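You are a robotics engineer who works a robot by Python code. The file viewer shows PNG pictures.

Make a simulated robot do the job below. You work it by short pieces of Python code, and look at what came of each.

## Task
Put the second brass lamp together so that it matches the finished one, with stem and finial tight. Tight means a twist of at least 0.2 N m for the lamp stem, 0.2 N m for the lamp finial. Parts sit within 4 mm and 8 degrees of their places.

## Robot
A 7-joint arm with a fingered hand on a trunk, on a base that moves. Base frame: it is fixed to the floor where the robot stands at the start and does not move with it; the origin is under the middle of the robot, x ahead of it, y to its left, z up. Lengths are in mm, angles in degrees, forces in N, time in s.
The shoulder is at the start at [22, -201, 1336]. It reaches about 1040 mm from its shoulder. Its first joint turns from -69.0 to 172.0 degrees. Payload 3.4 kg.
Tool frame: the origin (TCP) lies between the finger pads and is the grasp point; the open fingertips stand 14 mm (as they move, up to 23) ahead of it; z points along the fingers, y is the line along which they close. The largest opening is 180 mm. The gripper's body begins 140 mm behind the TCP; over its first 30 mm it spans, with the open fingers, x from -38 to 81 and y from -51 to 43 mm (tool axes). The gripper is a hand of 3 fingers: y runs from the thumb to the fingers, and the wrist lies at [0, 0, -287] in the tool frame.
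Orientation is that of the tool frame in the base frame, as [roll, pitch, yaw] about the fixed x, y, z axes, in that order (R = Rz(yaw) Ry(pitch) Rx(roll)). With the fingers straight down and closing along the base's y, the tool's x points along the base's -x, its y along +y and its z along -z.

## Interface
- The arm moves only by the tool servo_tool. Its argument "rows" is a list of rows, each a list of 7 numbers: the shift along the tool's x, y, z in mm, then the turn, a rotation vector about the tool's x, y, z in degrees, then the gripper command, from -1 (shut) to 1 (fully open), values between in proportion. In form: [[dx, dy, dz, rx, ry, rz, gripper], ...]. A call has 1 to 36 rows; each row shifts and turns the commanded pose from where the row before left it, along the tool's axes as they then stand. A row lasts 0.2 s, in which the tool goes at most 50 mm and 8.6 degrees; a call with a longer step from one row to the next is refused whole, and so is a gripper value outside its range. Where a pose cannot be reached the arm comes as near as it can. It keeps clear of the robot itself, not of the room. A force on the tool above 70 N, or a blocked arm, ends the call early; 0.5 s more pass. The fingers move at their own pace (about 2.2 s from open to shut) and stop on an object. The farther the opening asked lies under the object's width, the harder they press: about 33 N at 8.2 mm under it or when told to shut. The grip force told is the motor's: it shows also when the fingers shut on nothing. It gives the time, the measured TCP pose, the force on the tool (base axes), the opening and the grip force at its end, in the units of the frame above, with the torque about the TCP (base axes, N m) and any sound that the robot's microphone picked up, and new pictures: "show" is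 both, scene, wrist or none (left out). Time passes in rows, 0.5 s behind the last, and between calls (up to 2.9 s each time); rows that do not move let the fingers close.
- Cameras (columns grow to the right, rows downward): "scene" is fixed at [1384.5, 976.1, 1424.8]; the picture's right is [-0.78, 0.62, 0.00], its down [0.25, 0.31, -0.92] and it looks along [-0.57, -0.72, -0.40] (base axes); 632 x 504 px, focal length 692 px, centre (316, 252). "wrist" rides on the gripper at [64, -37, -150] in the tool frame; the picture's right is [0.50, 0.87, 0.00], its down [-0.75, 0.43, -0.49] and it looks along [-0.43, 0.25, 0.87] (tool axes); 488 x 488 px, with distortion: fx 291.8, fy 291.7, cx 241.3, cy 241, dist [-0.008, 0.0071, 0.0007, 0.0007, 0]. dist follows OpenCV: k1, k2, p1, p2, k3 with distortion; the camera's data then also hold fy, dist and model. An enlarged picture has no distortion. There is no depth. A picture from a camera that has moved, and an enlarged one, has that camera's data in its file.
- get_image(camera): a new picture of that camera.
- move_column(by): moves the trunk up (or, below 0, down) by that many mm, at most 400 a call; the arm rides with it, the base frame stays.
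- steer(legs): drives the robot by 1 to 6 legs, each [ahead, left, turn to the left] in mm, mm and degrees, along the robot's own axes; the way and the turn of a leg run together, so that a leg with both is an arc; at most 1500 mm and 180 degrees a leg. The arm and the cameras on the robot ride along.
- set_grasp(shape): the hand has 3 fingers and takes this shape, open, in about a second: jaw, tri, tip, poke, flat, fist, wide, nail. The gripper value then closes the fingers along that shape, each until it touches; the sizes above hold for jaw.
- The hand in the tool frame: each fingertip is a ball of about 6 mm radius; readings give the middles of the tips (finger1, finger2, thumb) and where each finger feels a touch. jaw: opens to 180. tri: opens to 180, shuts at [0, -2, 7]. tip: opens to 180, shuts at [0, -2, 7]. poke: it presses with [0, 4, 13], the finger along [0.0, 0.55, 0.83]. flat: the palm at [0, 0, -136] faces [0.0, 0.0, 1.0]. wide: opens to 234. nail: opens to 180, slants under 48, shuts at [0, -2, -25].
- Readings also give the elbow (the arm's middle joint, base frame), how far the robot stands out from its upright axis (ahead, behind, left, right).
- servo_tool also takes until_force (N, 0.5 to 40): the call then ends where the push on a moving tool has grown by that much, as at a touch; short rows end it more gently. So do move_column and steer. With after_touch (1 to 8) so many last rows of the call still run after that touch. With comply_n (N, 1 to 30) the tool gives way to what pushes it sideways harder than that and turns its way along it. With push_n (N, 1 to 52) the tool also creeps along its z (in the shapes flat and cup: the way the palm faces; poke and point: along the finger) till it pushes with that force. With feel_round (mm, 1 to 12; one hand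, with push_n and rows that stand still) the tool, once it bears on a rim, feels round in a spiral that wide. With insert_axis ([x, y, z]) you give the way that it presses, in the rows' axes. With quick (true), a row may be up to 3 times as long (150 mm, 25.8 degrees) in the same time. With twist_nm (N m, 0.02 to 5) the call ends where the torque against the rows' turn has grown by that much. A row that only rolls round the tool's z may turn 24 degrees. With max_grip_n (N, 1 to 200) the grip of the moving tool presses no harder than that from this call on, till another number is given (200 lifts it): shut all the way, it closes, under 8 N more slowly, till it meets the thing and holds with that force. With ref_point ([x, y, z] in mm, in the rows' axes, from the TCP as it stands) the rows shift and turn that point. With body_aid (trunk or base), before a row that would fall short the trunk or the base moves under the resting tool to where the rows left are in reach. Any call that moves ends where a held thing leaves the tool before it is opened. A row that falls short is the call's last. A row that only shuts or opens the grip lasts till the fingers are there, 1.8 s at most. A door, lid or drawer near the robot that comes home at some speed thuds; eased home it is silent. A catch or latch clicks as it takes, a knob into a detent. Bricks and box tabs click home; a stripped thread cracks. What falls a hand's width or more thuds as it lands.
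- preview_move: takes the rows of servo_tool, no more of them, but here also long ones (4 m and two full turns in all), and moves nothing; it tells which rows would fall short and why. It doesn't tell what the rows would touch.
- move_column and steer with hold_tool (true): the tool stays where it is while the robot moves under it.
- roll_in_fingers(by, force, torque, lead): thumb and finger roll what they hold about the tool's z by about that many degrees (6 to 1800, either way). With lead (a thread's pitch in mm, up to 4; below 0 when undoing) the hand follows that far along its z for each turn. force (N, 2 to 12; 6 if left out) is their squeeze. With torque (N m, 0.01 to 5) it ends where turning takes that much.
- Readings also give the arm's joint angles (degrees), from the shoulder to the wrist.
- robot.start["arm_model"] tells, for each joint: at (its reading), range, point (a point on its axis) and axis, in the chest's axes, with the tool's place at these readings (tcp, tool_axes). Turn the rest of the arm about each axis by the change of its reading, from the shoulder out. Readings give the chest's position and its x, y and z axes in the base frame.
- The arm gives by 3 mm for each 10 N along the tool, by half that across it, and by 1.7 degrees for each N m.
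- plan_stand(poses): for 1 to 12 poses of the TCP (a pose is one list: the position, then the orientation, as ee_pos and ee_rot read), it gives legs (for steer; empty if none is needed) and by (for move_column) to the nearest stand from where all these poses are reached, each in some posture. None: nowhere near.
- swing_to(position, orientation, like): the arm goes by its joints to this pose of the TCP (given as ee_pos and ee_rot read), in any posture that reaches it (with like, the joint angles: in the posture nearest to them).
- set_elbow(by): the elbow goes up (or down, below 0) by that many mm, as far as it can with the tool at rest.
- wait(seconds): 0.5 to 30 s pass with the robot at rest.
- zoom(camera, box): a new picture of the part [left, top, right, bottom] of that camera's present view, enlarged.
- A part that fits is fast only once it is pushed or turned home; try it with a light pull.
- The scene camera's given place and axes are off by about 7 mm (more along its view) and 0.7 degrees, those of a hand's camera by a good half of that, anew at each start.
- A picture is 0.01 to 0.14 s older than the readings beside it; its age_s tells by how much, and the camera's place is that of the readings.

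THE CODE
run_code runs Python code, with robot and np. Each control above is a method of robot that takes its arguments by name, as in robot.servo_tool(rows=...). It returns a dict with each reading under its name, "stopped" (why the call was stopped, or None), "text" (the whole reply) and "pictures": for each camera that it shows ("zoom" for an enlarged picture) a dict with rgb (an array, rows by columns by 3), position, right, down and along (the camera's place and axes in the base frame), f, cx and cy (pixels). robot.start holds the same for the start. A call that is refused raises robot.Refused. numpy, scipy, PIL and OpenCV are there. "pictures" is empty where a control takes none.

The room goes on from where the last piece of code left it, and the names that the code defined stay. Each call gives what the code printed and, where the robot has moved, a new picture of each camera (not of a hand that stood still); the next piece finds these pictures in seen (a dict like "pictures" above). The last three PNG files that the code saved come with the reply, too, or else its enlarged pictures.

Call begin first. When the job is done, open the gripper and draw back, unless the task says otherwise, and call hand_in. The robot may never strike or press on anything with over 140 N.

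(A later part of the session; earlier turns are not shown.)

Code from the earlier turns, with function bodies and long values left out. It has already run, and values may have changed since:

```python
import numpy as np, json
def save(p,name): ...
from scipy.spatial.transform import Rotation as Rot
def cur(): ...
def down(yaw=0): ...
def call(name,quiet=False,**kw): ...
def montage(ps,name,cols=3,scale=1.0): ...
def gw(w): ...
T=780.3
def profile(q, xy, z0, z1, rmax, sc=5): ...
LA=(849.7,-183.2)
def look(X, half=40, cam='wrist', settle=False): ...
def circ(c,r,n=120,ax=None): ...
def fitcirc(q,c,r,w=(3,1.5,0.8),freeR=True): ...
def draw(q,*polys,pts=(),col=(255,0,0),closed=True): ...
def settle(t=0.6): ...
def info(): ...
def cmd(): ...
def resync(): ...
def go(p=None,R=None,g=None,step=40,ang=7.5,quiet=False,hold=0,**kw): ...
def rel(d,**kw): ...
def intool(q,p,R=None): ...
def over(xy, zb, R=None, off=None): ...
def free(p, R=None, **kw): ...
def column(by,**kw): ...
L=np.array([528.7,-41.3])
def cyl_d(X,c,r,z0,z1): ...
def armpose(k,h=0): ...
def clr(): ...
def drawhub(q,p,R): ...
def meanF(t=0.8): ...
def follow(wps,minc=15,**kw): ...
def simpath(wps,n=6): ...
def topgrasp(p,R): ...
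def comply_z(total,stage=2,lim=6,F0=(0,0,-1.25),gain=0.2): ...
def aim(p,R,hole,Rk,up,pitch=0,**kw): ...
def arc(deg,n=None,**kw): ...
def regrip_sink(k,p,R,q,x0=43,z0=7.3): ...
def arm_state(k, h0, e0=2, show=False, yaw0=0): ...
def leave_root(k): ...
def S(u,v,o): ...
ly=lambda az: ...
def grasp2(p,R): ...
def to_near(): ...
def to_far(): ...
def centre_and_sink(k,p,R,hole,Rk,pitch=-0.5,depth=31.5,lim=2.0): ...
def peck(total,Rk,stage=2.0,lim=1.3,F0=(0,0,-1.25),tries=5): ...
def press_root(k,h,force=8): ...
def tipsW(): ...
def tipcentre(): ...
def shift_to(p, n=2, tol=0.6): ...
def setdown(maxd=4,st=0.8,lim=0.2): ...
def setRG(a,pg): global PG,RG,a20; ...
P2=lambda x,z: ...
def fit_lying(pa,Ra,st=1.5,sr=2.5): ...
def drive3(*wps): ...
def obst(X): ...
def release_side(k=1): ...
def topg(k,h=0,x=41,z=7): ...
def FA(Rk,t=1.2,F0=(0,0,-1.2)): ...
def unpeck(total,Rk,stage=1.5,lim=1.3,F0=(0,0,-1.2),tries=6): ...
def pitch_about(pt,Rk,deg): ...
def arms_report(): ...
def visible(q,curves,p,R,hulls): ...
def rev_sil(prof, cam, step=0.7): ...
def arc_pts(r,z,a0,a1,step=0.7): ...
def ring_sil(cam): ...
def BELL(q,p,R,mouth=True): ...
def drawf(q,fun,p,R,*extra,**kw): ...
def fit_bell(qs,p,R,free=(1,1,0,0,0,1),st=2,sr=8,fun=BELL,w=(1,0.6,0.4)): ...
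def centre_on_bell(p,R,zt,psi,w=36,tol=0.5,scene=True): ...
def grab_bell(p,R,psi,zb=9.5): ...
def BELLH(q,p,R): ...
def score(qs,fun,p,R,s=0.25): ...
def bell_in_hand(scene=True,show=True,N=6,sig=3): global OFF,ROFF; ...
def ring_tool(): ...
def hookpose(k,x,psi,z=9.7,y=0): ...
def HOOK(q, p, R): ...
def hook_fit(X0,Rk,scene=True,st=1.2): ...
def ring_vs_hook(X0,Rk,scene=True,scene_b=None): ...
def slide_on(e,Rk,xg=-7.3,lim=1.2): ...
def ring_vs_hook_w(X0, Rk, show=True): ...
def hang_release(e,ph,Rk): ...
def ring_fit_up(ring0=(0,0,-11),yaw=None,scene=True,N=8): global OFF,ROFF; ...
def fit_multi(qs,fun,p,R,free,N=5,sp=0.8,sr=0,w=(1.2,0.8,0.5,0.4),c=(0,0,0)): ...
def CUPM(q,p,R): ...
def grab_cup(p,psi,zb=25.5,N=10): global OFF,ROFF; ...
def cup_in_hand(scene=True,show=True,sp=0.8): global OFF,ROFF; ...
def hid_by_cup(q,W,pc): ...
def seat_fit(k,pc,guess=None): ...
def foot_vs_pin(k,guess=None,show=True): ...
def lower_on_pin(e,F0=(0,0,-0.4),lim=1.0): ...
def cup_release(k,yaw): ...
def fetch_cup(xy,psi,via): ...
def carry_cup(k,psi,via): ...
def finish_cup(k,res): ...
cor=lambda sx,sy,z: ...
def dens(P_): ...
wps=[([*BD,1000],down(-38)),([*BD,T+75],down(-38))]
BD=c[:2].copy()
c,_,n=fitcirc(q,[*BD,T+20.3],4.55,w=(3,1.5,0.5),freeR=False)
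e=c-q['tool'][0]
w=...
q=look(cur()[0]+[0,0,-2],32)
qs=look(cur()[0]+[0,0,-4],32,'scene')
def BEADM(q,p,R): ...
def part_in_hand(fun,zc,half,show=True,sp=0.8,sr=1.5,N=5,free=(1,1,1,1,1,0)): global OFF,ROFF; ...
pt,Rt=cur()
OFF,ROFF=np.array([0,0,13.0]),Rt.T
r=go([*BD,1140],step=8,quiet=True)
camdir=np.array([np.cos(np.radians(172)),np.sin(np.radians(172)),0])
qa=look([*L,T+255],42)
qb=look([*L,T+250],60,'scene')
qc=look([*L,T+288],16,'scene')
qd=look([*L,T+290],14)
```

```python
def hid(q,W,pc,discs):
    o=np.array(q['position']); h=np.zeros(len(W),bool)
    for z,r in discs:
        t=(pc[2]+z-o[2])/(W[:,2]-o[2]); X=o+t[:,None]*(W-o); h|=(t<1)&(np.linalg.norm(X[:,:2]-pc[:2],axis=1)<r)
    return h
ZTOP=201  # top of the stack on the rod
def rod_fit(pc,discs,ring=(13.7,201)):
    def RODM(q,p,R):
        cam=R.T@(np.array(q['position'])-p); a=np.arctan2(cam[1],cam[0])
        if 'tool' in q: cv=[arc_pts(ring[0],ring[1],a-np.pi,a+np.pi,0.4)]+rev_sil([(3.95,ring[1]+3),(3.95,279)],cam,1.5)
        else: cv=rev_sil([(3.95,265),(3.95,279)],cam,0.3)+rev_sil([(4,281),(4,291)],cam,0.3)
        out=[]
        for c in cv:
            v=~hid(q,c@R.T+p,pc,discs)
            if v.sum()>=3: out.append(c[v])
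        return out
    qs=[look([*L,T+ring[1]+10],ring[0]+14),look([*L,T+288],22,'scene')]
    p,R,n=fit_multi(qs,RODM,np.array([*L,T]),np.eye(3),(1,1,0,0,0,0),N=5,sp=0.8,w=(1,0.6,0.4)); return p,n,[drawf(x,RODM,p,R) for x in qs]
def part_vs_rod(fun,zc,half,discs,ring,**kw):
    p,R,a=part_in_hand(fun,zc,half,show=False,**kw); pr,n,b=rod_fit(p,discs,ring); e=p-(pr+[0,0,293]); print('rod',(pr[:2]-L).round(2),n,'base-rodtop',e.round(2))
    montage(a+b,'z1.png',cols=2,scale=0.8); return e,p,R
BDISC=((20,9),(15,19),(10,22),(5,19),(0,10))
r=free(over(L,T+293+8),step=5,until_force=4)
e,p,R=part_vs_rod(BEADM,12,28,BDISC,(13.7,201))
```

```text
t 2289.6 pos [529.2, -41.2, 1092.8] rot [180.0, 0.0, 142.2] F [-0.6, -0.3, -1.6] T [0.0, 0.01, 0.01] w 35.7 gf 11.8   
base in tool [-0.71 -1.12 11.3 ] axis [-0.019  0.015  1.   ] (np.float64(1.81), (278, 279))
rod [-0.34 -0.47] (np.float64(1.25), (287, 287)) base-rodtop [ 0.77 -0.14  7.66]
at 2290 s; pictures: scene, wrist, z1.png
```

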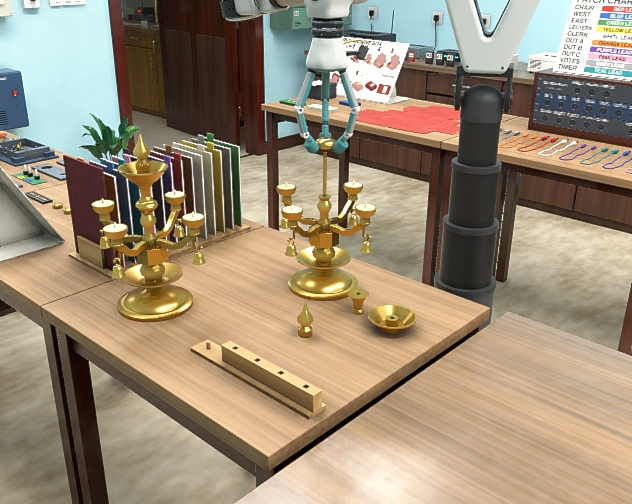

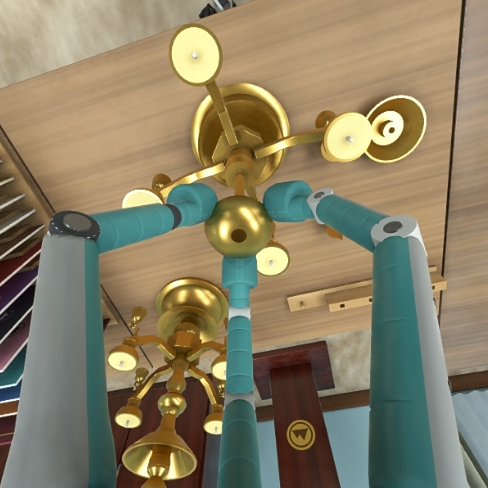

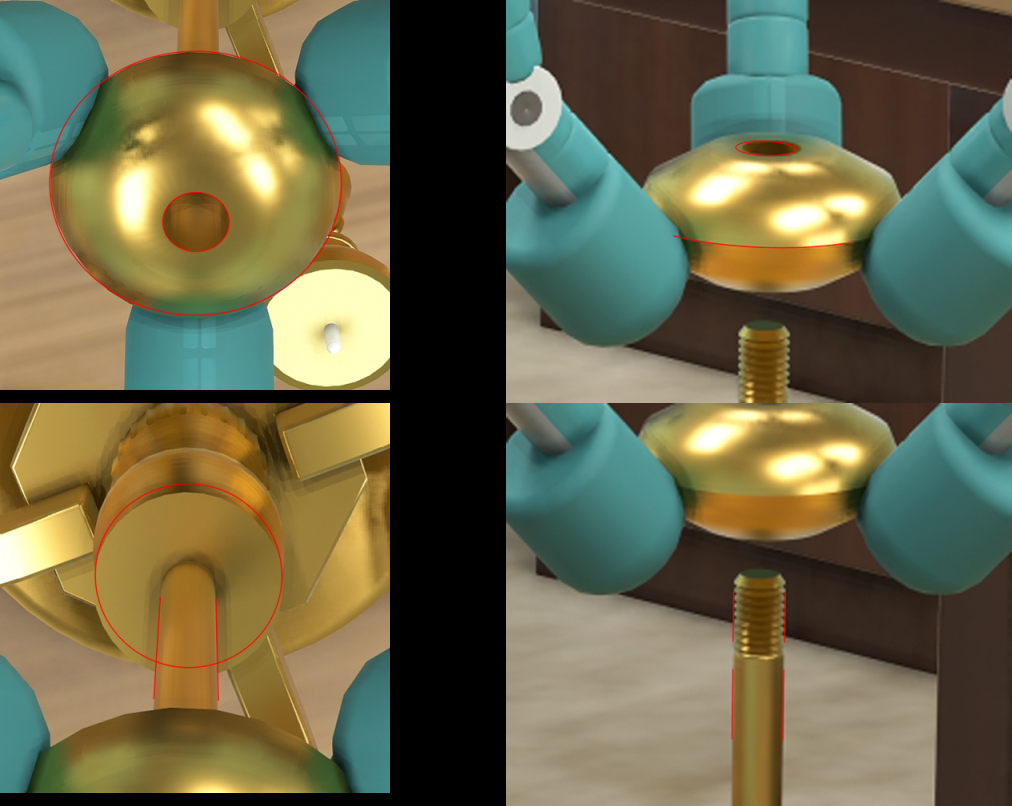

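```python
def rod_fit(pc,discs,ring=(13.7,201),half=(0.9,2.75)):
    def RODM(q,p,R):
        cam=R.T@(np.array(q['position'])-p); a=np.arctan2(cam[1],cam[0])
        if 'tool' in q: cv=[arc_pts(ring[0],ring[1],a+half[0],a+half[1],0.3),arc_pts(ring[0],ring[1],a-half[1],a-half[0],0.3)]+rev_sil([(3.95,ring[1]+3),(3.95,279)],cam,1.5)
        else: cv=rev_sil([(3.95,265),(3.95,279)],cam,0.3)+rev_sil([(4,281),(4,291)],cam,0.3)
        out=[]
        for c in cv:
            v=~hid(q,c@R.T+p,pc,discs)
            if v.sum()>=3: out.append(c[v])
        return out
    qs=[look([*L,T+ring[1]+10],ring[0]+14),look([*L,T+288],22,'scene')]
    p,R,n=fit_multi(qs,RODM,np.array([*L,T]),np.eye(3),(1,1,0,0,0,0),N=7,sp=0.8,w=(0.8,0.6,0.4)); return p,n,[drawf(x,RODM,p,R) for x in qs]
rel([0.7,0,-4.5],step=1.5,alpha=0,quiet=True,hold=2); settle()
e,p,R=part_vs_rod(BEADM,12,28,BDISC,(13.7,201))
```

```text
base in tool [-0.35 -1.06 11.55] axis [-0.015  0.019  1.   ] (np.float64(1.94), (300, 301))
rod [0.58 0.69] (np.float64(1.46), (324, 326)) base-rodtop [-0.64  1.27  2.18]
at 2292 s; pictures: scene, wrist, z1.png
```

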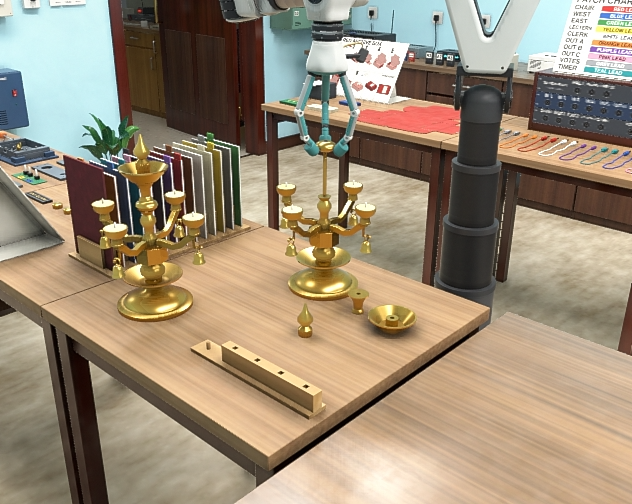

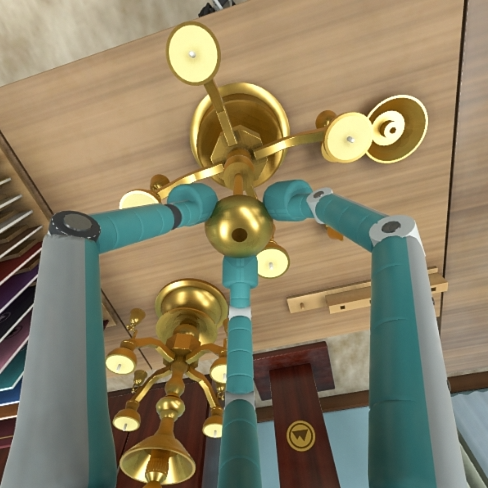

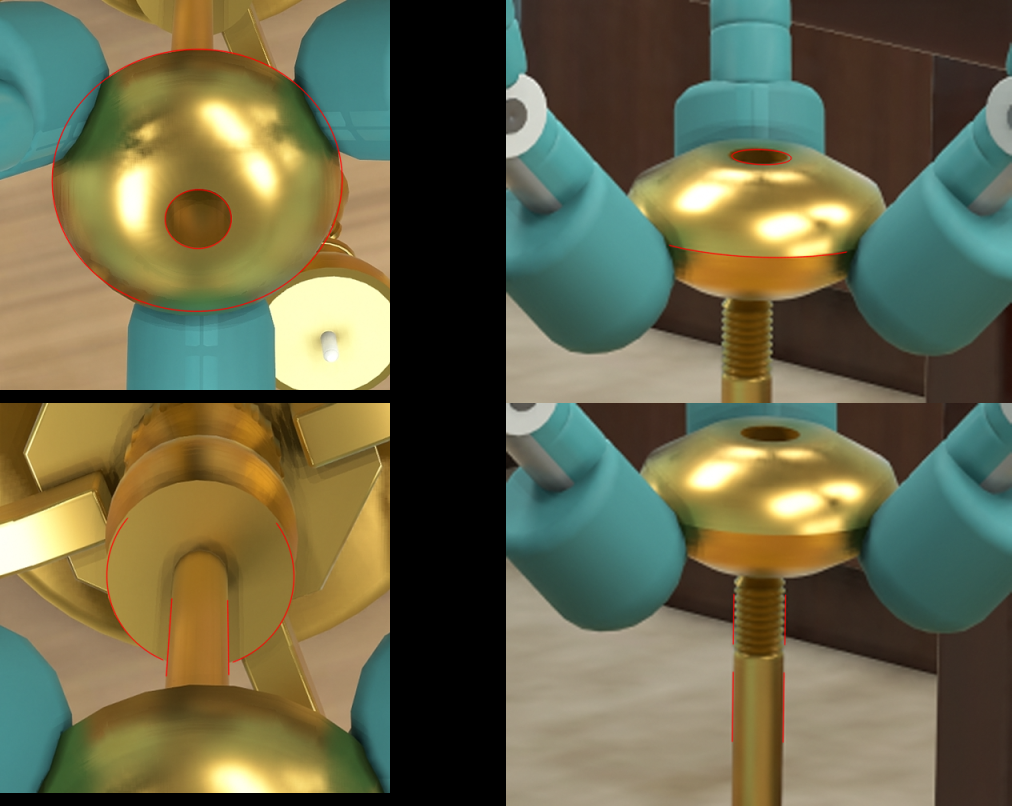

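```python
def level_and_shift(p,R,e,up,gain=0.9,tg=0.8):
    z=R[:,2]; rv=np.cross(z,[0,0,1.])*tg; D=Rot.from_rotvec(rv).as_matrix(); pc,Rc=cmd()
    go(p+[-e[0]*gain,-e[1]*gain,up-e[2]]+D@(pc-p),D@Rc,step=1.2,ang=1,alpha=0,quiet=True,hold=2); settle()
def slide_down(total,W,stage=2.0,lim=1.0,gain=0.3):
    done=0; F0=np.array([0,0,-W])
    while done<total-0.01:
        s_=min(stage,total-done); r=rel([0,0,-s_],step=stage/2+0.01,alpha=0,quiet=True,hold=4); done+=s_
        F=np.array(r['mean force'])-F0; print(round(done,1),F.round(1),end='; ')
        if F[2]>lim: print('STOP'); break
        if np.linalg.norm(F[:2])>0.55: rel([*np.clip(F[:2]*gain,-0.5,0.5),0],alpha=0,quiet=True,hold=1)
    print(); return done
level_and_shift(p,R,e,2.5)
e,p,R=part_vs_rod(BEADM,12,28,BDISC,(13.7,201))
if np.linalg.norm(e[:2])<1.1:
    rel([-e[0]*0.8,-e[1]*0.8,0],alpha=0,quiet=True,hold=1)
    d=slide_down(e[2]+22,1.4,stage=2,lim=1.0); p,R,_=part_in_hand(BEADM,12,28,show=False); save(look([*L,T+285],35,'scene'),'z2.png'); print(p[2]-T)
```

```text
base in tool [-0.56 -0.96 11.71] axis [-0.006  0.001  1.   ] (np.float64(1.95), (292, 295))
rod [0.46 0.57] (np.float64(1.4), (294, 301)) base-rodtop [ 0.2  -0.26  2.61]
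2 [ 0.1  0.1 -0.2]; 4 [-0.3  0.3  0.5]; 6 [-0.   0.2 -0.2]; 8 [ 0.1  0.1 -0.2]; 10 [-0.1  0.   0.1]; 12 [-0.1 -0.2 -0.1]; 14 [ 0.2  0.2 -0.1]; 16 [ 0.2 -0.2  0.1]; 18 [ 0.2  0.  -0.3]; 20 [-0.   0.6  0.2]; 22 [-0.4  0.3  0.1]; 24 [0.3 0.4 0.1]; 24.6 [-0.2  0.1 -0.1]; 
base in tool [-1.52 -0.16 12.45] axis [-0.052 -0.093  0.994] (np.float64(1.73), (289, 305))
270.37231665902846
at 2311 s; pictures: scene, wrist, z1.png, z2.png
```

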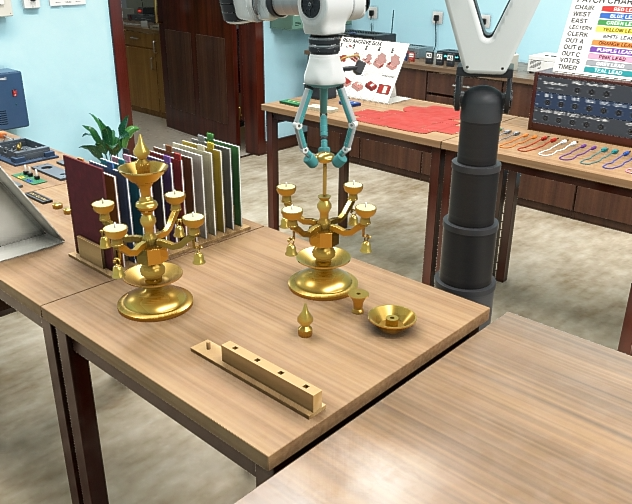

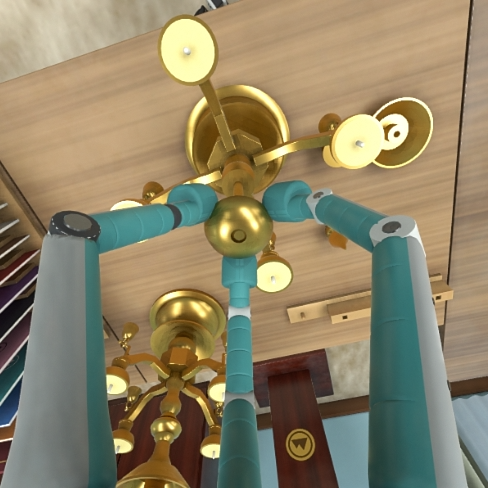

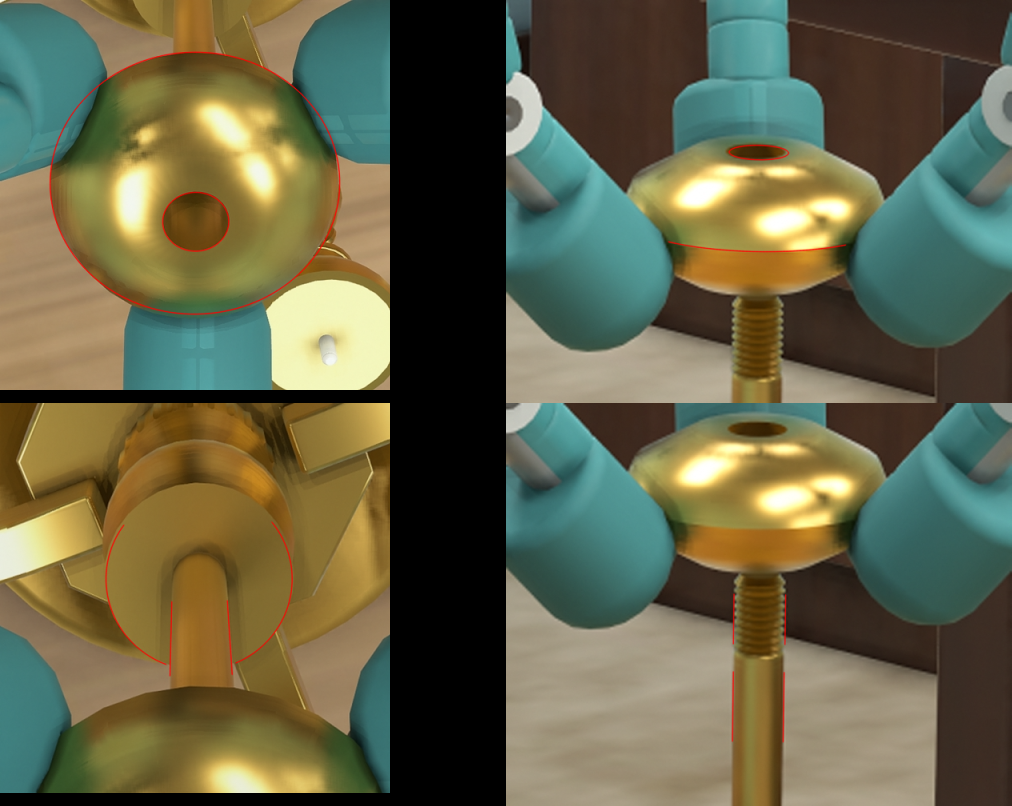

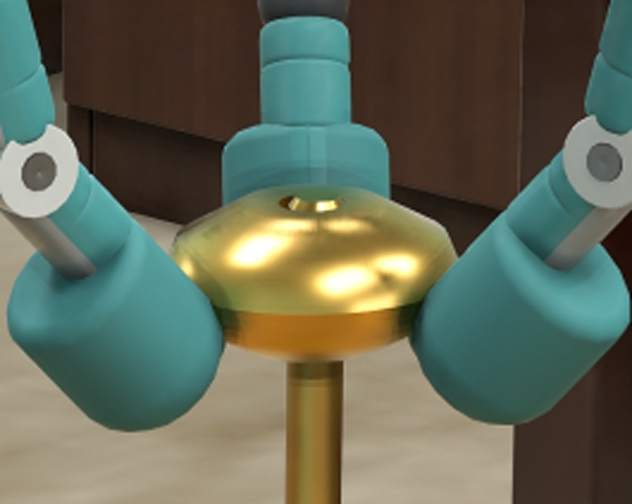

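```python
d=slide_down(64,1.4,stage=4,lim=1.2)
if d>63:
    d2=slide_down(9,1.4,stage=1,lim=1.3); print(cur()[0][2]-T)
    a=look([*L,T+210],35,'scene')
    if cur()[0][2]-T<216.5:
        for w in (38,44,58): r=go(g=gw(w),hold=3,alpha=0,quiet=True); print(w,r.get('touch'),r['mean force'])
        r=rel([0,0,112],step=5,until_force=3,alpha=0)
    montage([a,look([*L,T+210],35,'scene'),look([*LA,T+210],35,'scene')],'z1.png')
```

```text
4 [-0.2 -0.  -0.2]; 8 [ 0.5 -0.6  0.1]; 12 [ 0.2 -0.5 -0.1]; 16 [ 0.3 -0.1 -0. ]; 20 [0.5 0.2 0.2]; 24 [ 0.3 -0.2 -0. ]; 28 [1.3 0.4 0.7]; 32 [ 0.4 -0.3 -0.2]; 36 [ 0.4  0.  -0.2]; 40 [-0.1 -0.1 -0.4]; 44 [0.4 0.2 0.1]; 48 [ 0.4 -0.   0. ]; t 2330.0 pos [528.9, -39.1, 1011.6] rot [179.6, -1.0, 142.4] F [0.6, -0.1, -0.1] T [0.0, 0.02, -0.01] w 31.5 gf 0.1 STOP: stopped in row 6: the held thing left the tool; the commanded pose is now the measured one 
52 [-1.1 -1.5  0. ]; 56 [-0.   0.3  1.5]; STOP
at 2333 s; pictures: scene, wrist
```

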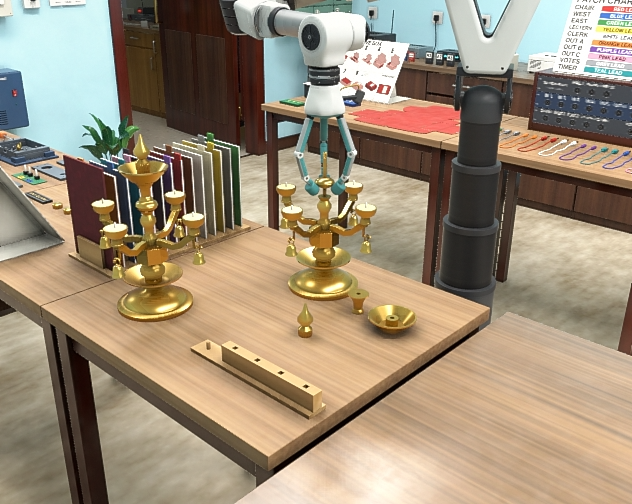

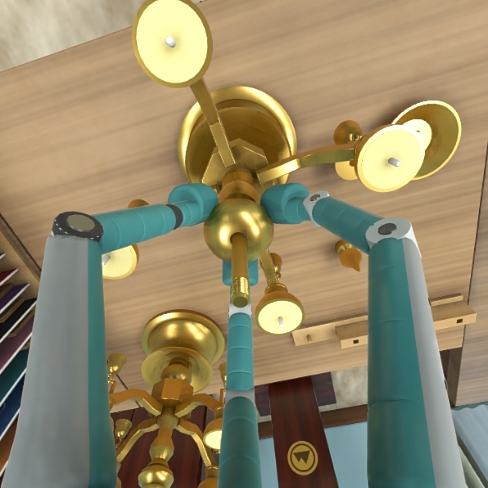

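```python
info(); print(meanF())
a=look([*L,T+225],35,'scene'); b=look([*L,T+228],35)
montage([a,b,profile(a,L,T+190,T+255,30,sc=8)],'z1.png')
```

```text
tips [[16.9, 10.0, 7.0], [-16.9, 10.4, 6.9], [0.1, -21.5, 7.2]] touch [[15.1, 7.2, 2.4], [-17.2, 7.4, 0.8], [-0.2, -19.0, 1.9]] w 30.6 gf 1.6 J [57.7, 65.4, -73.1, 127.1, 72.2, -86.8, 42.7] elbow [461.0, -402.7, 1324.0]
[ 0.32  0.41 -0.13]
at 2333 s; pictures: scene, wrist, z1.png
```

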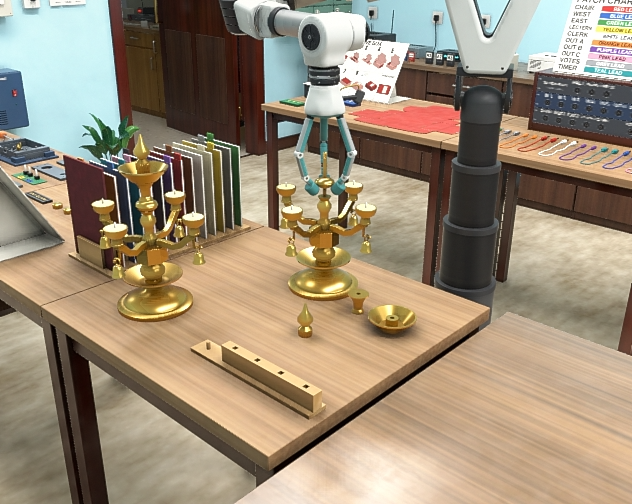

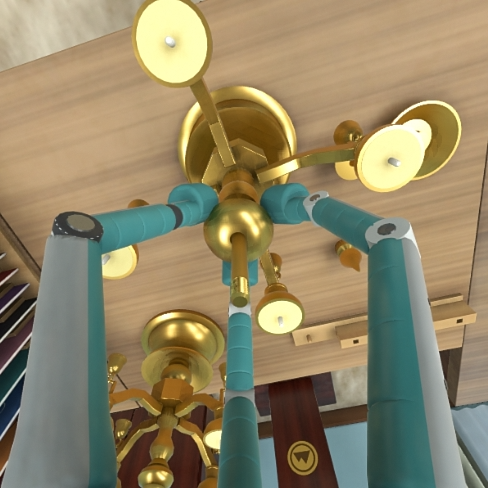

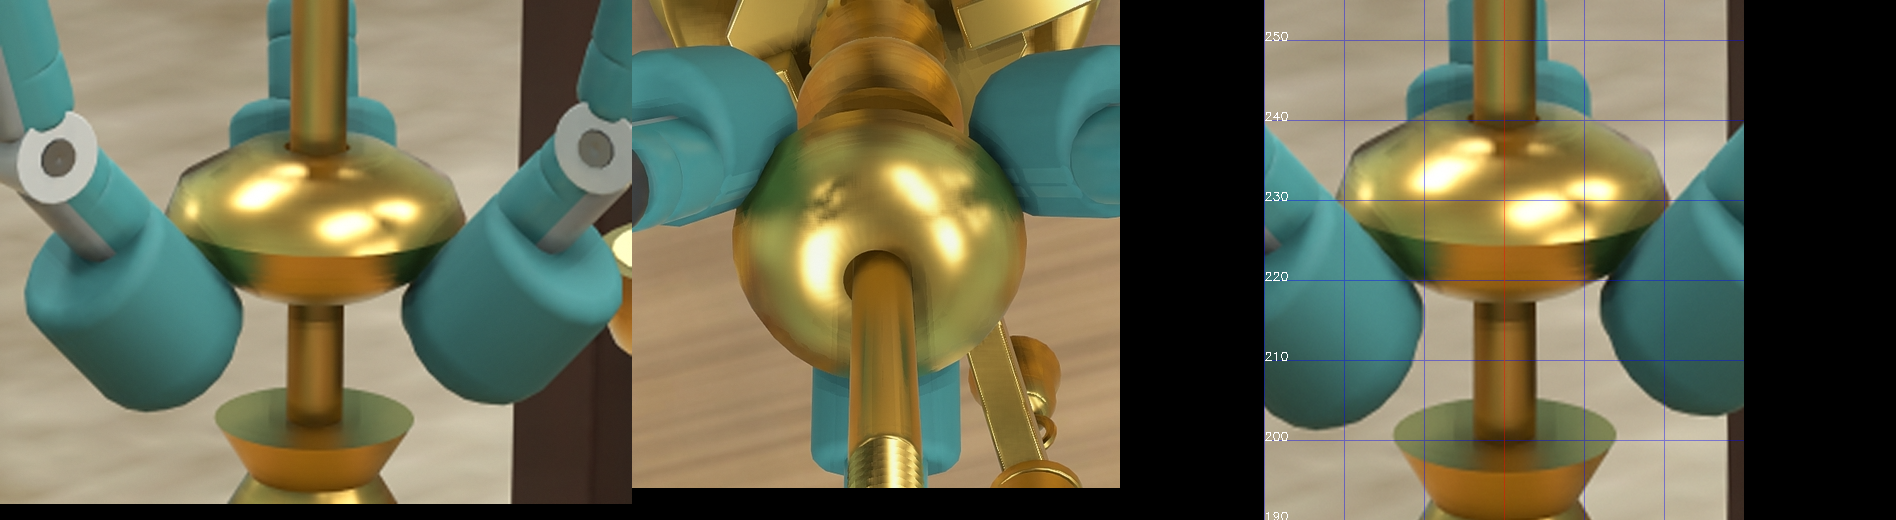

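```python
resync()
for i in range(4):
    r=rel([0,0,-2.5],step=1.3,alpha=0,quiet=True,hold=3); print(r['ee_pos'],r.get('mean force'),r.get('touch'),r['stopped'])
r=go(g=gw(35),hold=4,alpha=0,quiet=True); print(r['width'],r.get('touch'),r.get('mean force'))
a=look([*L,T+215],35,'scene'); montage([a,profile(a,L,T+185,T+245,30,sc=8)],'z1.png',cols=2)
```

```text
[527.6, -40.8, 1005.0] [0.14, -0.01, -0.24] [[15.8, 7.1, -5.7], [-17.9, 8.2, -7.6], [0.1, -17.8, -6.2]] None
[529.2, -39.6, 1003.4] [-0.28, 0.48, 0.18] [[16.8, 8.0, -3.8], [-17.7, 9.9, -3.9], [-0.1, -18.2, -4.4]] None
[528.6, -39.6, 1000.1] [-0.19, -0.27, 0.14] [[15.7, 7.9, -4.1], [-16.9, 8.9, -5.1], [0.9, -18.0, -4.0]] None
[528.2, -39.7, 998.2] [0.12, 0.26, 0.07] [[15.6, 8.4, -3.9], [-17.1, 9.4, -4.5], [0.3, -18.0, -4.1]] None
37.4 [[16.6, 9.1, 8.9], [-18.2, 10.7, 6.4], [0.1, -19.4, 6.1]] [0.16, -0.24, -0.65]
at 2341 s; pictures: scene, wrist, z1.png
```

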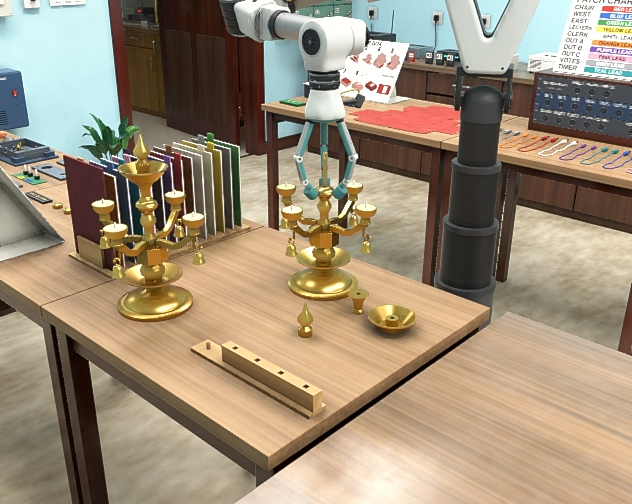

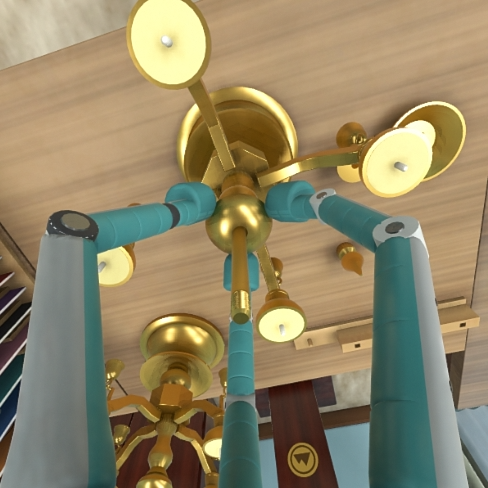

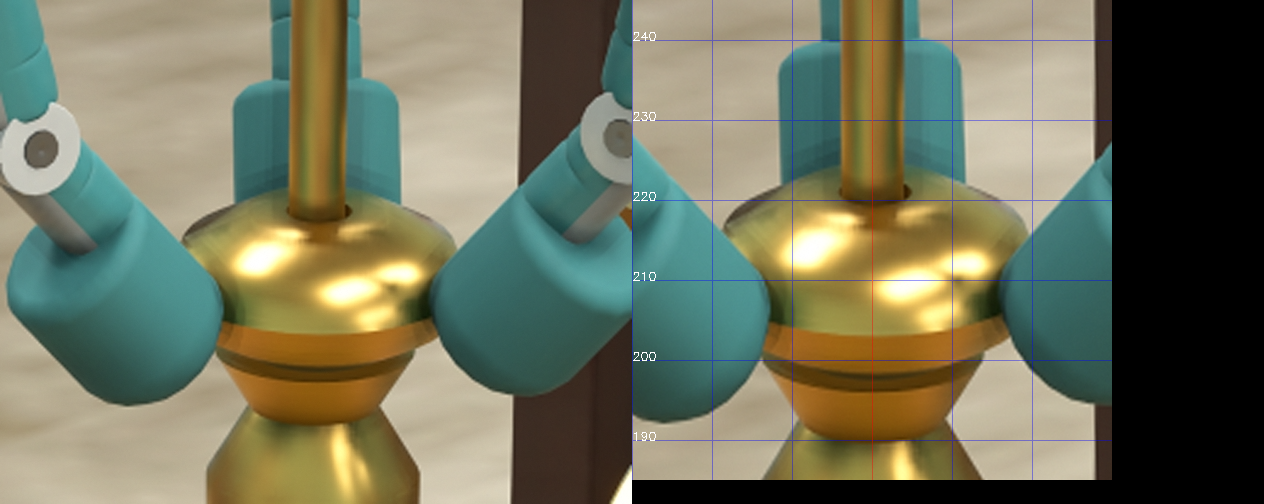

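```python
for w in (44,60): r=go(g=gw(w),hold=3,alpha=0,quiet=True); print(w,r.get('touch'),r['mean force'])
r=rel([0,0,115],step=5,until_force=3,alpha=0)
a=look([*L,T+235],55,'scene'); b=look([*LA,T+235],55,'scene')
TR=np.array([551.5,93.1]); c=look([*TR,T+20],32,'scene')
montage([profile(a,L,T+180,T+300,35,sc=6),profile(b,LA,T+180,T+300,35,sc=6),profile(c,TR,T-12,T+58,28,sc=10)],'z1.png')
```

```text
44 None [0.16, 0.04, -0.16]
60 None [0.07, -0.05, -0.1]
t 2348.5 pos [528.2, -41.7, 1113.2] rot [179.6, -1.0, 142.4] F [0.1, 0.0, 0.3] T [0.03, -0.01, 0.0] w 60.2 gf 0.1
at 2349 s; pictures: scene, wrist, z1.png
```

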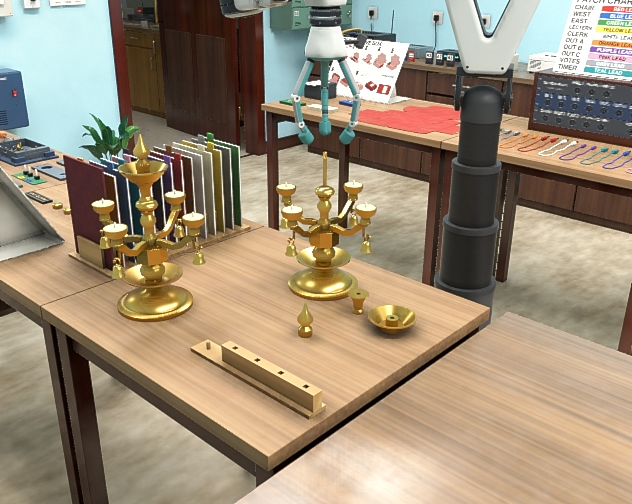

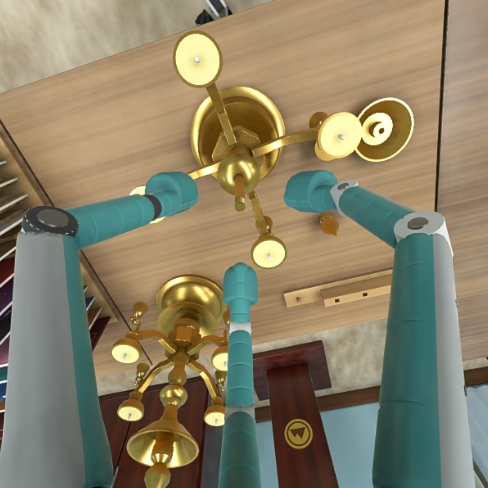

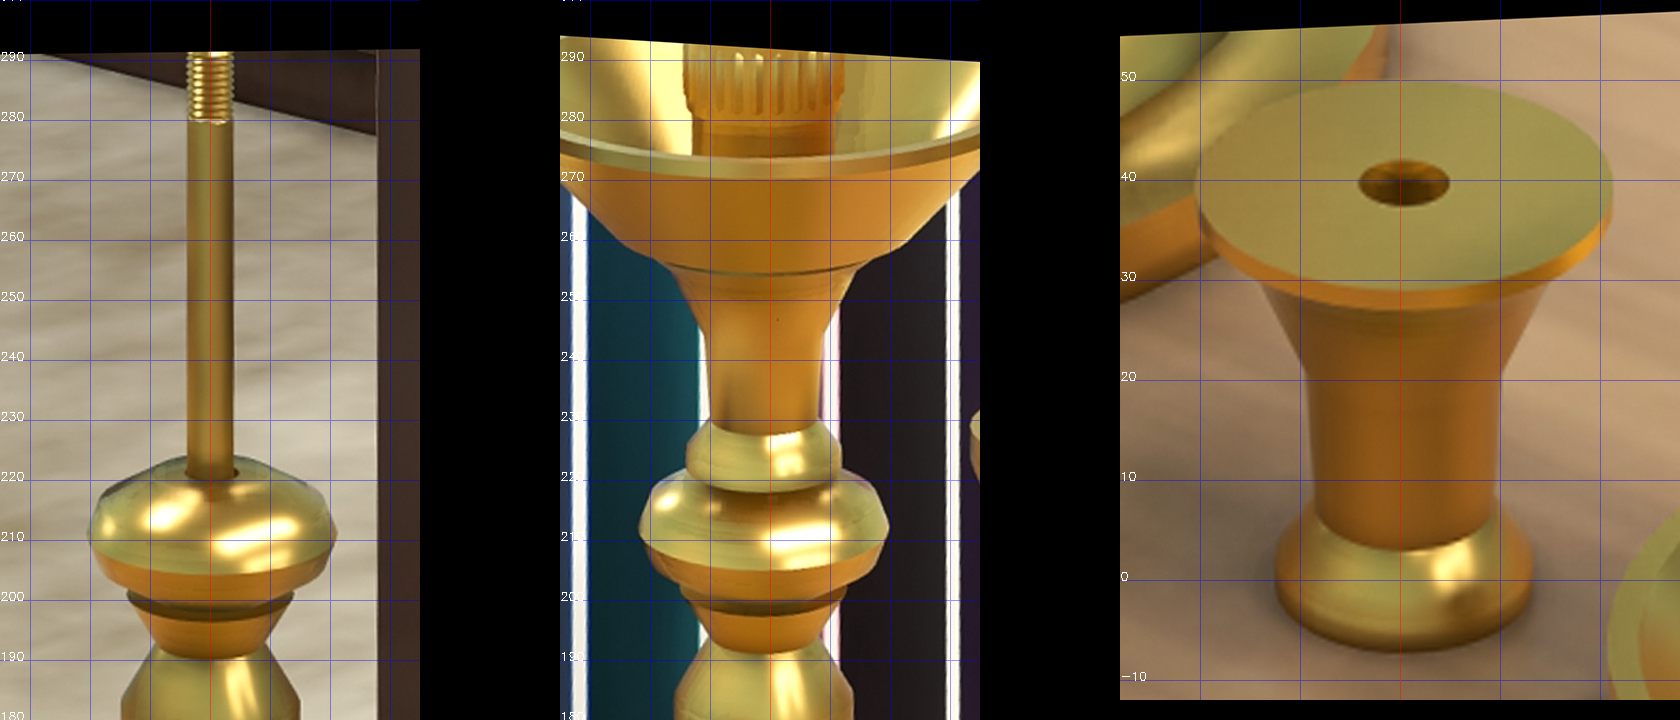

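```python
def lean(az,deg):
    ax=np.array([-np.sin(np.radians(az)),np.cos(np.radians(az)),0]); return Rot.from_rotvec(ax*np.radians(deg)).as_matrix()
def handpts(p,R,w):
    rho=w/2+6; X=[]; rr=[]
    for az in (30,150,270):
        u=np.array([np.cos(np.radians(az)),np.sin(np.radians(az)),0]); J=[u*rho+[0,0,7],u*(rho+27)+[0,0,-20],u*max(58,rho+30)+[0,0,-72],u*33+[0,0,-145]]
        for a,b in zip(J[:-1],J[1:]):
            for t in np.linspace(0,1,6): X.append(a+t*(b-a)); rr.append(9)
    for z in (-185,-200,-220,-250): X.append([0,0,z]); rr.append(47)
    for a in np.radians(np.arange(0,360,30)): X.append([38*np.cos(a),38*np.sin(a),-150]); rr.append(11)
    X.append([70,-40,-160]); rr.append(22)
    return np.array(X,float)@R.T+p,np.array(rr,float)
def lamp_d(X):
    d={}
    for k in range(4):
        p0,Rk=armpose(k); d['cup%d'%k]=cyl_d(X,(p0+Rk@[78.5,0,0])[:2],21,p0[2]+37,p0[2]+72); d['bell%d'%k]=cyl_d(X,(p0+Rk@[84,0,0])[:2],13,p0[2]-24,p0[2]+37)
        P_=p0+np.array([[10,0,5],[30,0,3],[47,0,9],[62,0,22]])@Rk.T; d['bar%d'%k]=np.linalg.norm(X[:,None]-P_[None],axis=2).min(1)-11
    d['base']=np.minimum(cyl_d(X,L,76,T,T+22),cyl_d(X,L,62,T,T+72)); return d
def hclr(p,R,w):
    X,r=handpts(np.array(p,float),R,w); d={k:(v-r).min() for k,v in lamp_d(X).items()}; k=min(d,key=d.get); return round(d[k]),k
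TR=np.array([551.7,93.2]); RTr=lean(40,12)@down(-110); gp=np.array([*TR,T+14])-7*RTr[:,2]; outv=np.array([np.cos(np.radians(40)),np.sin(np.radians(40)),0])
for d_ in ([0,0,0],[0,0,20],[0,0,45],35*outv+[0,0,60],50*outv+[0,0,120],60*outv+[0,0,200]): print(np.round(d_),hclr(gp+d_,RTr,56))
wps=[([590,110,1120],down(-70)),(gp+60*outv+[0,0,250],RTr),(gp+50*outv+[0,0,120],RTr),(gp+35*outv+[0,0,60],RTr),(gp+[0,0,45],RTr)]
w=simpath(wps+[(gp,RTr)])
```

```text
[0 0 0] (13, 'base')
[ 0  0 20] (16, 'base')
[ 0  0 45] (23, 'base')
[27. 22. 60.] (57, 'bell1')
[ 38.  32. 120.] (63, 'cup0')
[ 46.  39. 200.] (75, 'cup1')
sim end [ 53.  28. -79.  74.  68. -83. 100.] ik err 0.0 worst (9, 'lamp')
at 2349 s; pictures: none, as the robot has not moved
```

```python
go(g=gw(56),quiet=True,max_grip_n=200)
ok=follow(wps[:3])
r=call('set_elbow',by=50,quiet=True); settle(); resync(); info(); print(clr())
w=simpath(wps[3:]+[(gp,RTr)])
```

```text
sim end [ 62.  28. -75.  75.  74. -94. 100.] ik err 0.0 worst (102, 'lamp')
t 2356.1 pos [589.8, 126.8, 922.7] rot [-174.0, 10.4, 70.6] F [1.1, -0.1, -0.8] T [0.02, -0.03, -0.01] w 55.1 gf 0.0   
[64.4, 29.1, -78.5, 76.9, 76.4, -92.5, 101.6] (108, 'cup1')
tips [[29.8, 17.4, 7.8], [-28.9, 16.1, 7.3], [-0.4, -33.8, 7.2]] touch None w 55.1 gf 0.1 J [75.8, 29.8, -97.3, 77.5, 89.0, -82.0, 103.2] elbow [500.9, -162.3, 1323.9]
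(108, 'cup1')
sim end [  66.   30. -101.   76.   83.  -71.  103.] ik err 0.0 worst (23, 'cup1')
at 2358 s; pictures: scene, wrist
```

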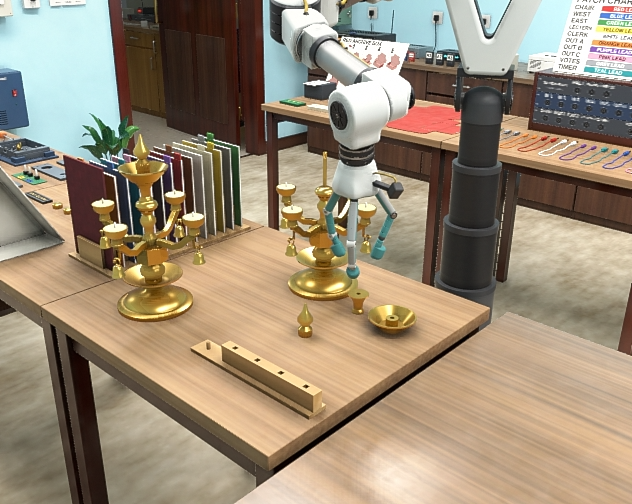

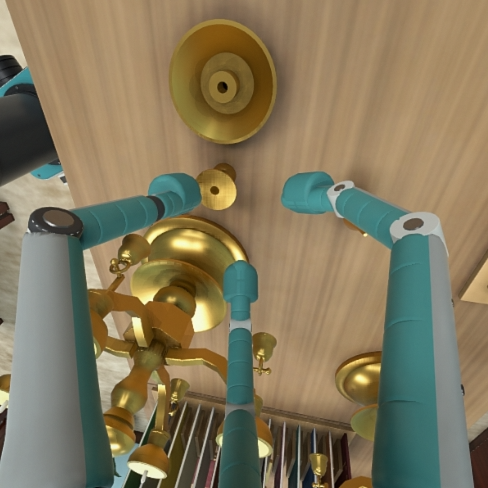

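```python
def TRUM(q,p,R):
    cam=R.T@(np.array(q['position'])-p); a=np.arctan2(cam[1],cam[0]); el=np.arctan2(cam[2]-30,np.hypot(*cam[:2]))
    out=[arc_pts(4.55,40,a-np.pi,a+np.pi,0.35)]
    if el>0.8: out.append(arc_pts(20.9,40,a+0.9,a+2*np.pi-0.9,0.8))
    else: out+=[arc_pts(20.9,40,a-np.pi,a+np.pi,1.2),arc_pts(12.9,0.3,a-1.2,a+1.2,0.4)]+rev_sil([(9,9),(9.8,21)],cam,0.6)
    return out
r=go(*wps[3],step=6,until_force=4,quiet=True)
r=free(*wps[4],step=4,until_force=3.5); print(clr(),hclr(*cur(),56))
p=np.array([*TR,T]); qs=[look(p+[0,0,35],32),look(p+[0,0,22],32,'scene')]
p,R,n=fit_multi(qs,TRUM,p,np.eye(3),(1,1,0,0,0,0),N=6); print(p.round(2),n)
pt,Rt=qs[0]['tool']; print('tips centre - axis',(pt+7*Rt[:,2]-p).round(2))
montage([drawf(x,TRUM,p,R) for x in qs],'z1.png',cols=2)
```

```text
t 2363.9 pos [553.2, 92.7, 843.7] rot [-173.9, 10.3, 70.5] F [0.1, -0.2, -0.1] T [0.01, -0.02, -0.01] w 55.1 gf 0.1   
(25, 'cup1') (21, 'base')
[551.83  94.2  780.3 ] (np.float64(1.78), (413, 413))
tips centre - axis [ 0.35 -2.14 56.18]
at 2364 s; pictures: scene, wrist, z1.png
```

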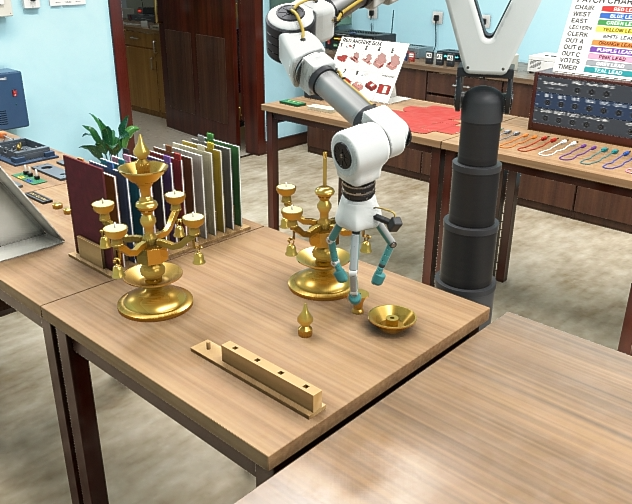

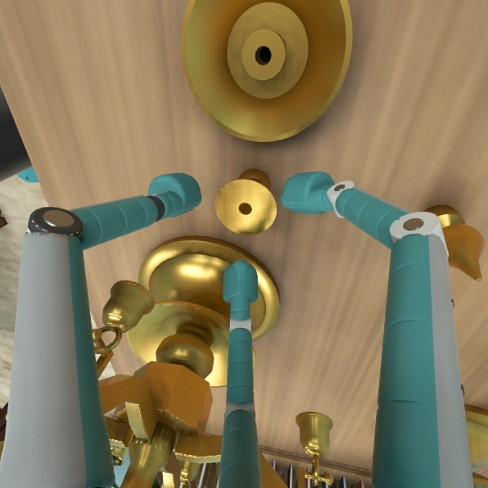

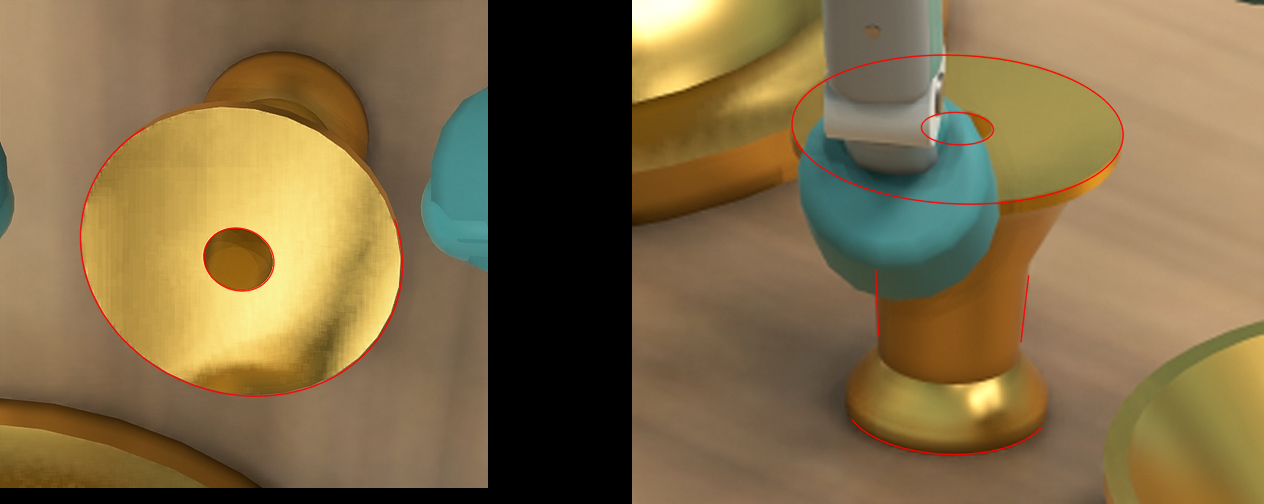

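```python
def tip_off(p):
    q=look(p+[0,0,35],32); p,R,n=fit_multi([q],TRUM,p,np.eye(3),(1,1,0,0,0,0),N=4); pt,Rt=q['tool']; e=pt+7*Rt[:,2]-p; print(e.round(2),n); return p,e
rel([-0.3,1.9,0],alpha=0,quiet=True,hold=1)
r=rel([0,0,-34],step=2.5,until_force=3.2,alpha=0,hold=2); settle(); print(clr(),hclr(*cur(),56))
if not r['stopped']:
    p,e=tip_off(p); rel([-0.8*e[0],-0.8*e[1],0],alpha=0,quiet=True,hold=1); go(g=gw(42),hold=2,alpha=0,quiet=True)
    r=rel([0,0,14.3-e[2]],step=1.5,until_force=3.2,alpha=0,hold=2); settle(); p,e=tip_off(p)
    rel([-0.8*e[0],-0.8*e[1],0.5*(14.3-e[2])],alpha=0,quiet=True,hold=1)
    for w in (30,24): r=go(g=gw(w),hold=3,alpha=0,quiet=True,max_grip_n=12); print(w,r['width'],r['grasp_force'],r.get('touch'),r['mean force'])
    p,e=tip_off(p); print(tipsW()[:,2]-T)
    montage([look(p+[0,0,25],40),look(p+[0,0,22],40,'scene')],'z1.png',cols=2)
```

```text
t 2367.8 pos [552.4, 92.5, 810.5] rot [-173.9, 10.3, 70.5] F [-0.1, 0.3, -0.2] T [0.0, 0.01, 0.0] w 55.1 gf 0.1   
(22, 'cup1') (15, 'base')
[ 0.84 -1.05 23.16] (np.float64(1.09), (183, 183))
t 2372.3 pos [553.7, 94.1, 801.4] rot [-173.9, 10.3, 70.5] F [0.4, 0.3, -0.3] T [0.02, 0.02, 0.01] w 42.4 gf 0.0   
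[ 1.85 -1.6  14.38] (np.float64(1.08), (169, 169))
30 31.2 0.1 None [-0.03, -0.28, -0.16]
24 24.3 1.4 [[10.2, 5.2, 5.7], [-10.6, 5.1, 4.6], [0.1, -13.6, 3.8]] [0.28, -0.04, 0.07]
[-0.18 -0.82 14.66] (np.float64(1.12), (158, 158))
[11.64781655 17.49093021 16.10128827]
at 2377 s; pictures: scene, wrist, z1.png
```

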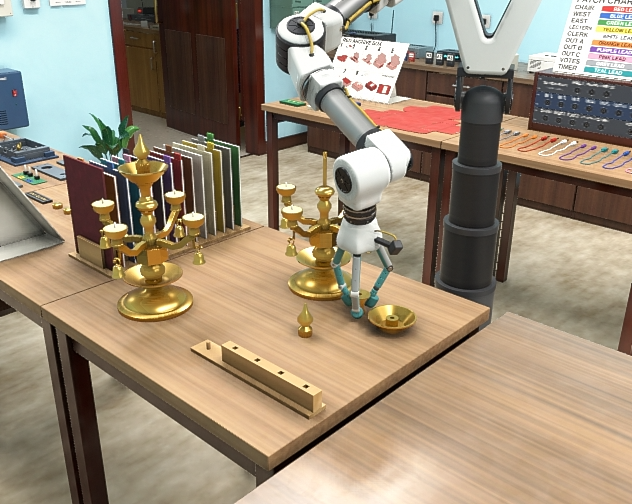

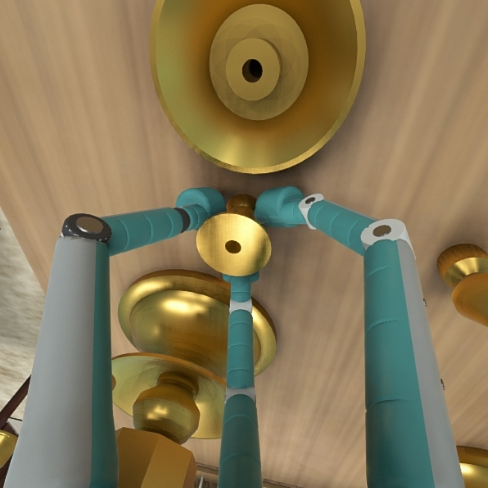

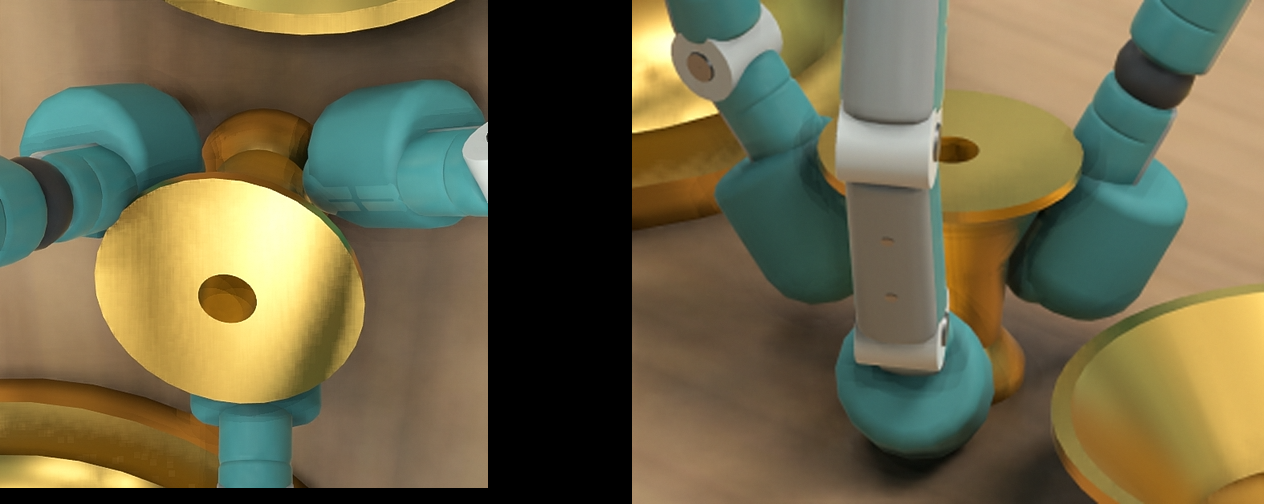

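```python
r=go(g=gw(12),hold=4,alpha=0,quiet=True,max_grip_n=12); info()
pt,Rt=cur(); OFF,ROFF=Rt.T@(p-pt),Rt.T
r=rel([0,0,10],step=2,alpha=0,hold=4); print(r.get('mean force'))
p,R,_=part_in_hand(TRUM,25,32,sr=3,N=8); info()
```

```text
tips [[10.8, 6.7, 6.2], [-11.5, 7.4, 5.2], [0.0, -14.9, 5.6]] touch [[8.1, 5.5, 5.3], [-9.3, 5.9, 3.9], [0.4, -12.5, 4.2]] w 23.3 gf 11.7 J [65.9, 29.0, -101.4, 75.6, 82.6, -71.4, 104.4] elbow [483.0, -167.1, 1263.3]
t 2380.1 pos [552.3, 95.5, 811.5] rot [-173.9, 10.3, 70.5] F [0.1, -1.0, -1.6] T [0.01, 0.01, -0.04] w 23.3 gf 12.0   
[-0.35, 0.03, -1.43]
base in tool [ 0.92  0.62 18.17] axis [0.079 0.095 0.992] (np.float64(1.42), (259, 283))
tips [[10.8, 6.7, 6.2], [-11.5, 7.4, 5.2], [0.0, -14.9, 5.6]] touch [[8.7, 4.0, 5.3], [-9.3, 4.4, 4.3], [-0.3, -12.8, 4.7]] w 23.3 gf 12.0 J [66.6, 29.9, -101.1, 77.5, 82.6, -72.3, 105.0] elbow [489.0, -173.6, 1269.1]
at 2380 s; pictures: scene, wrist, z1.png
```

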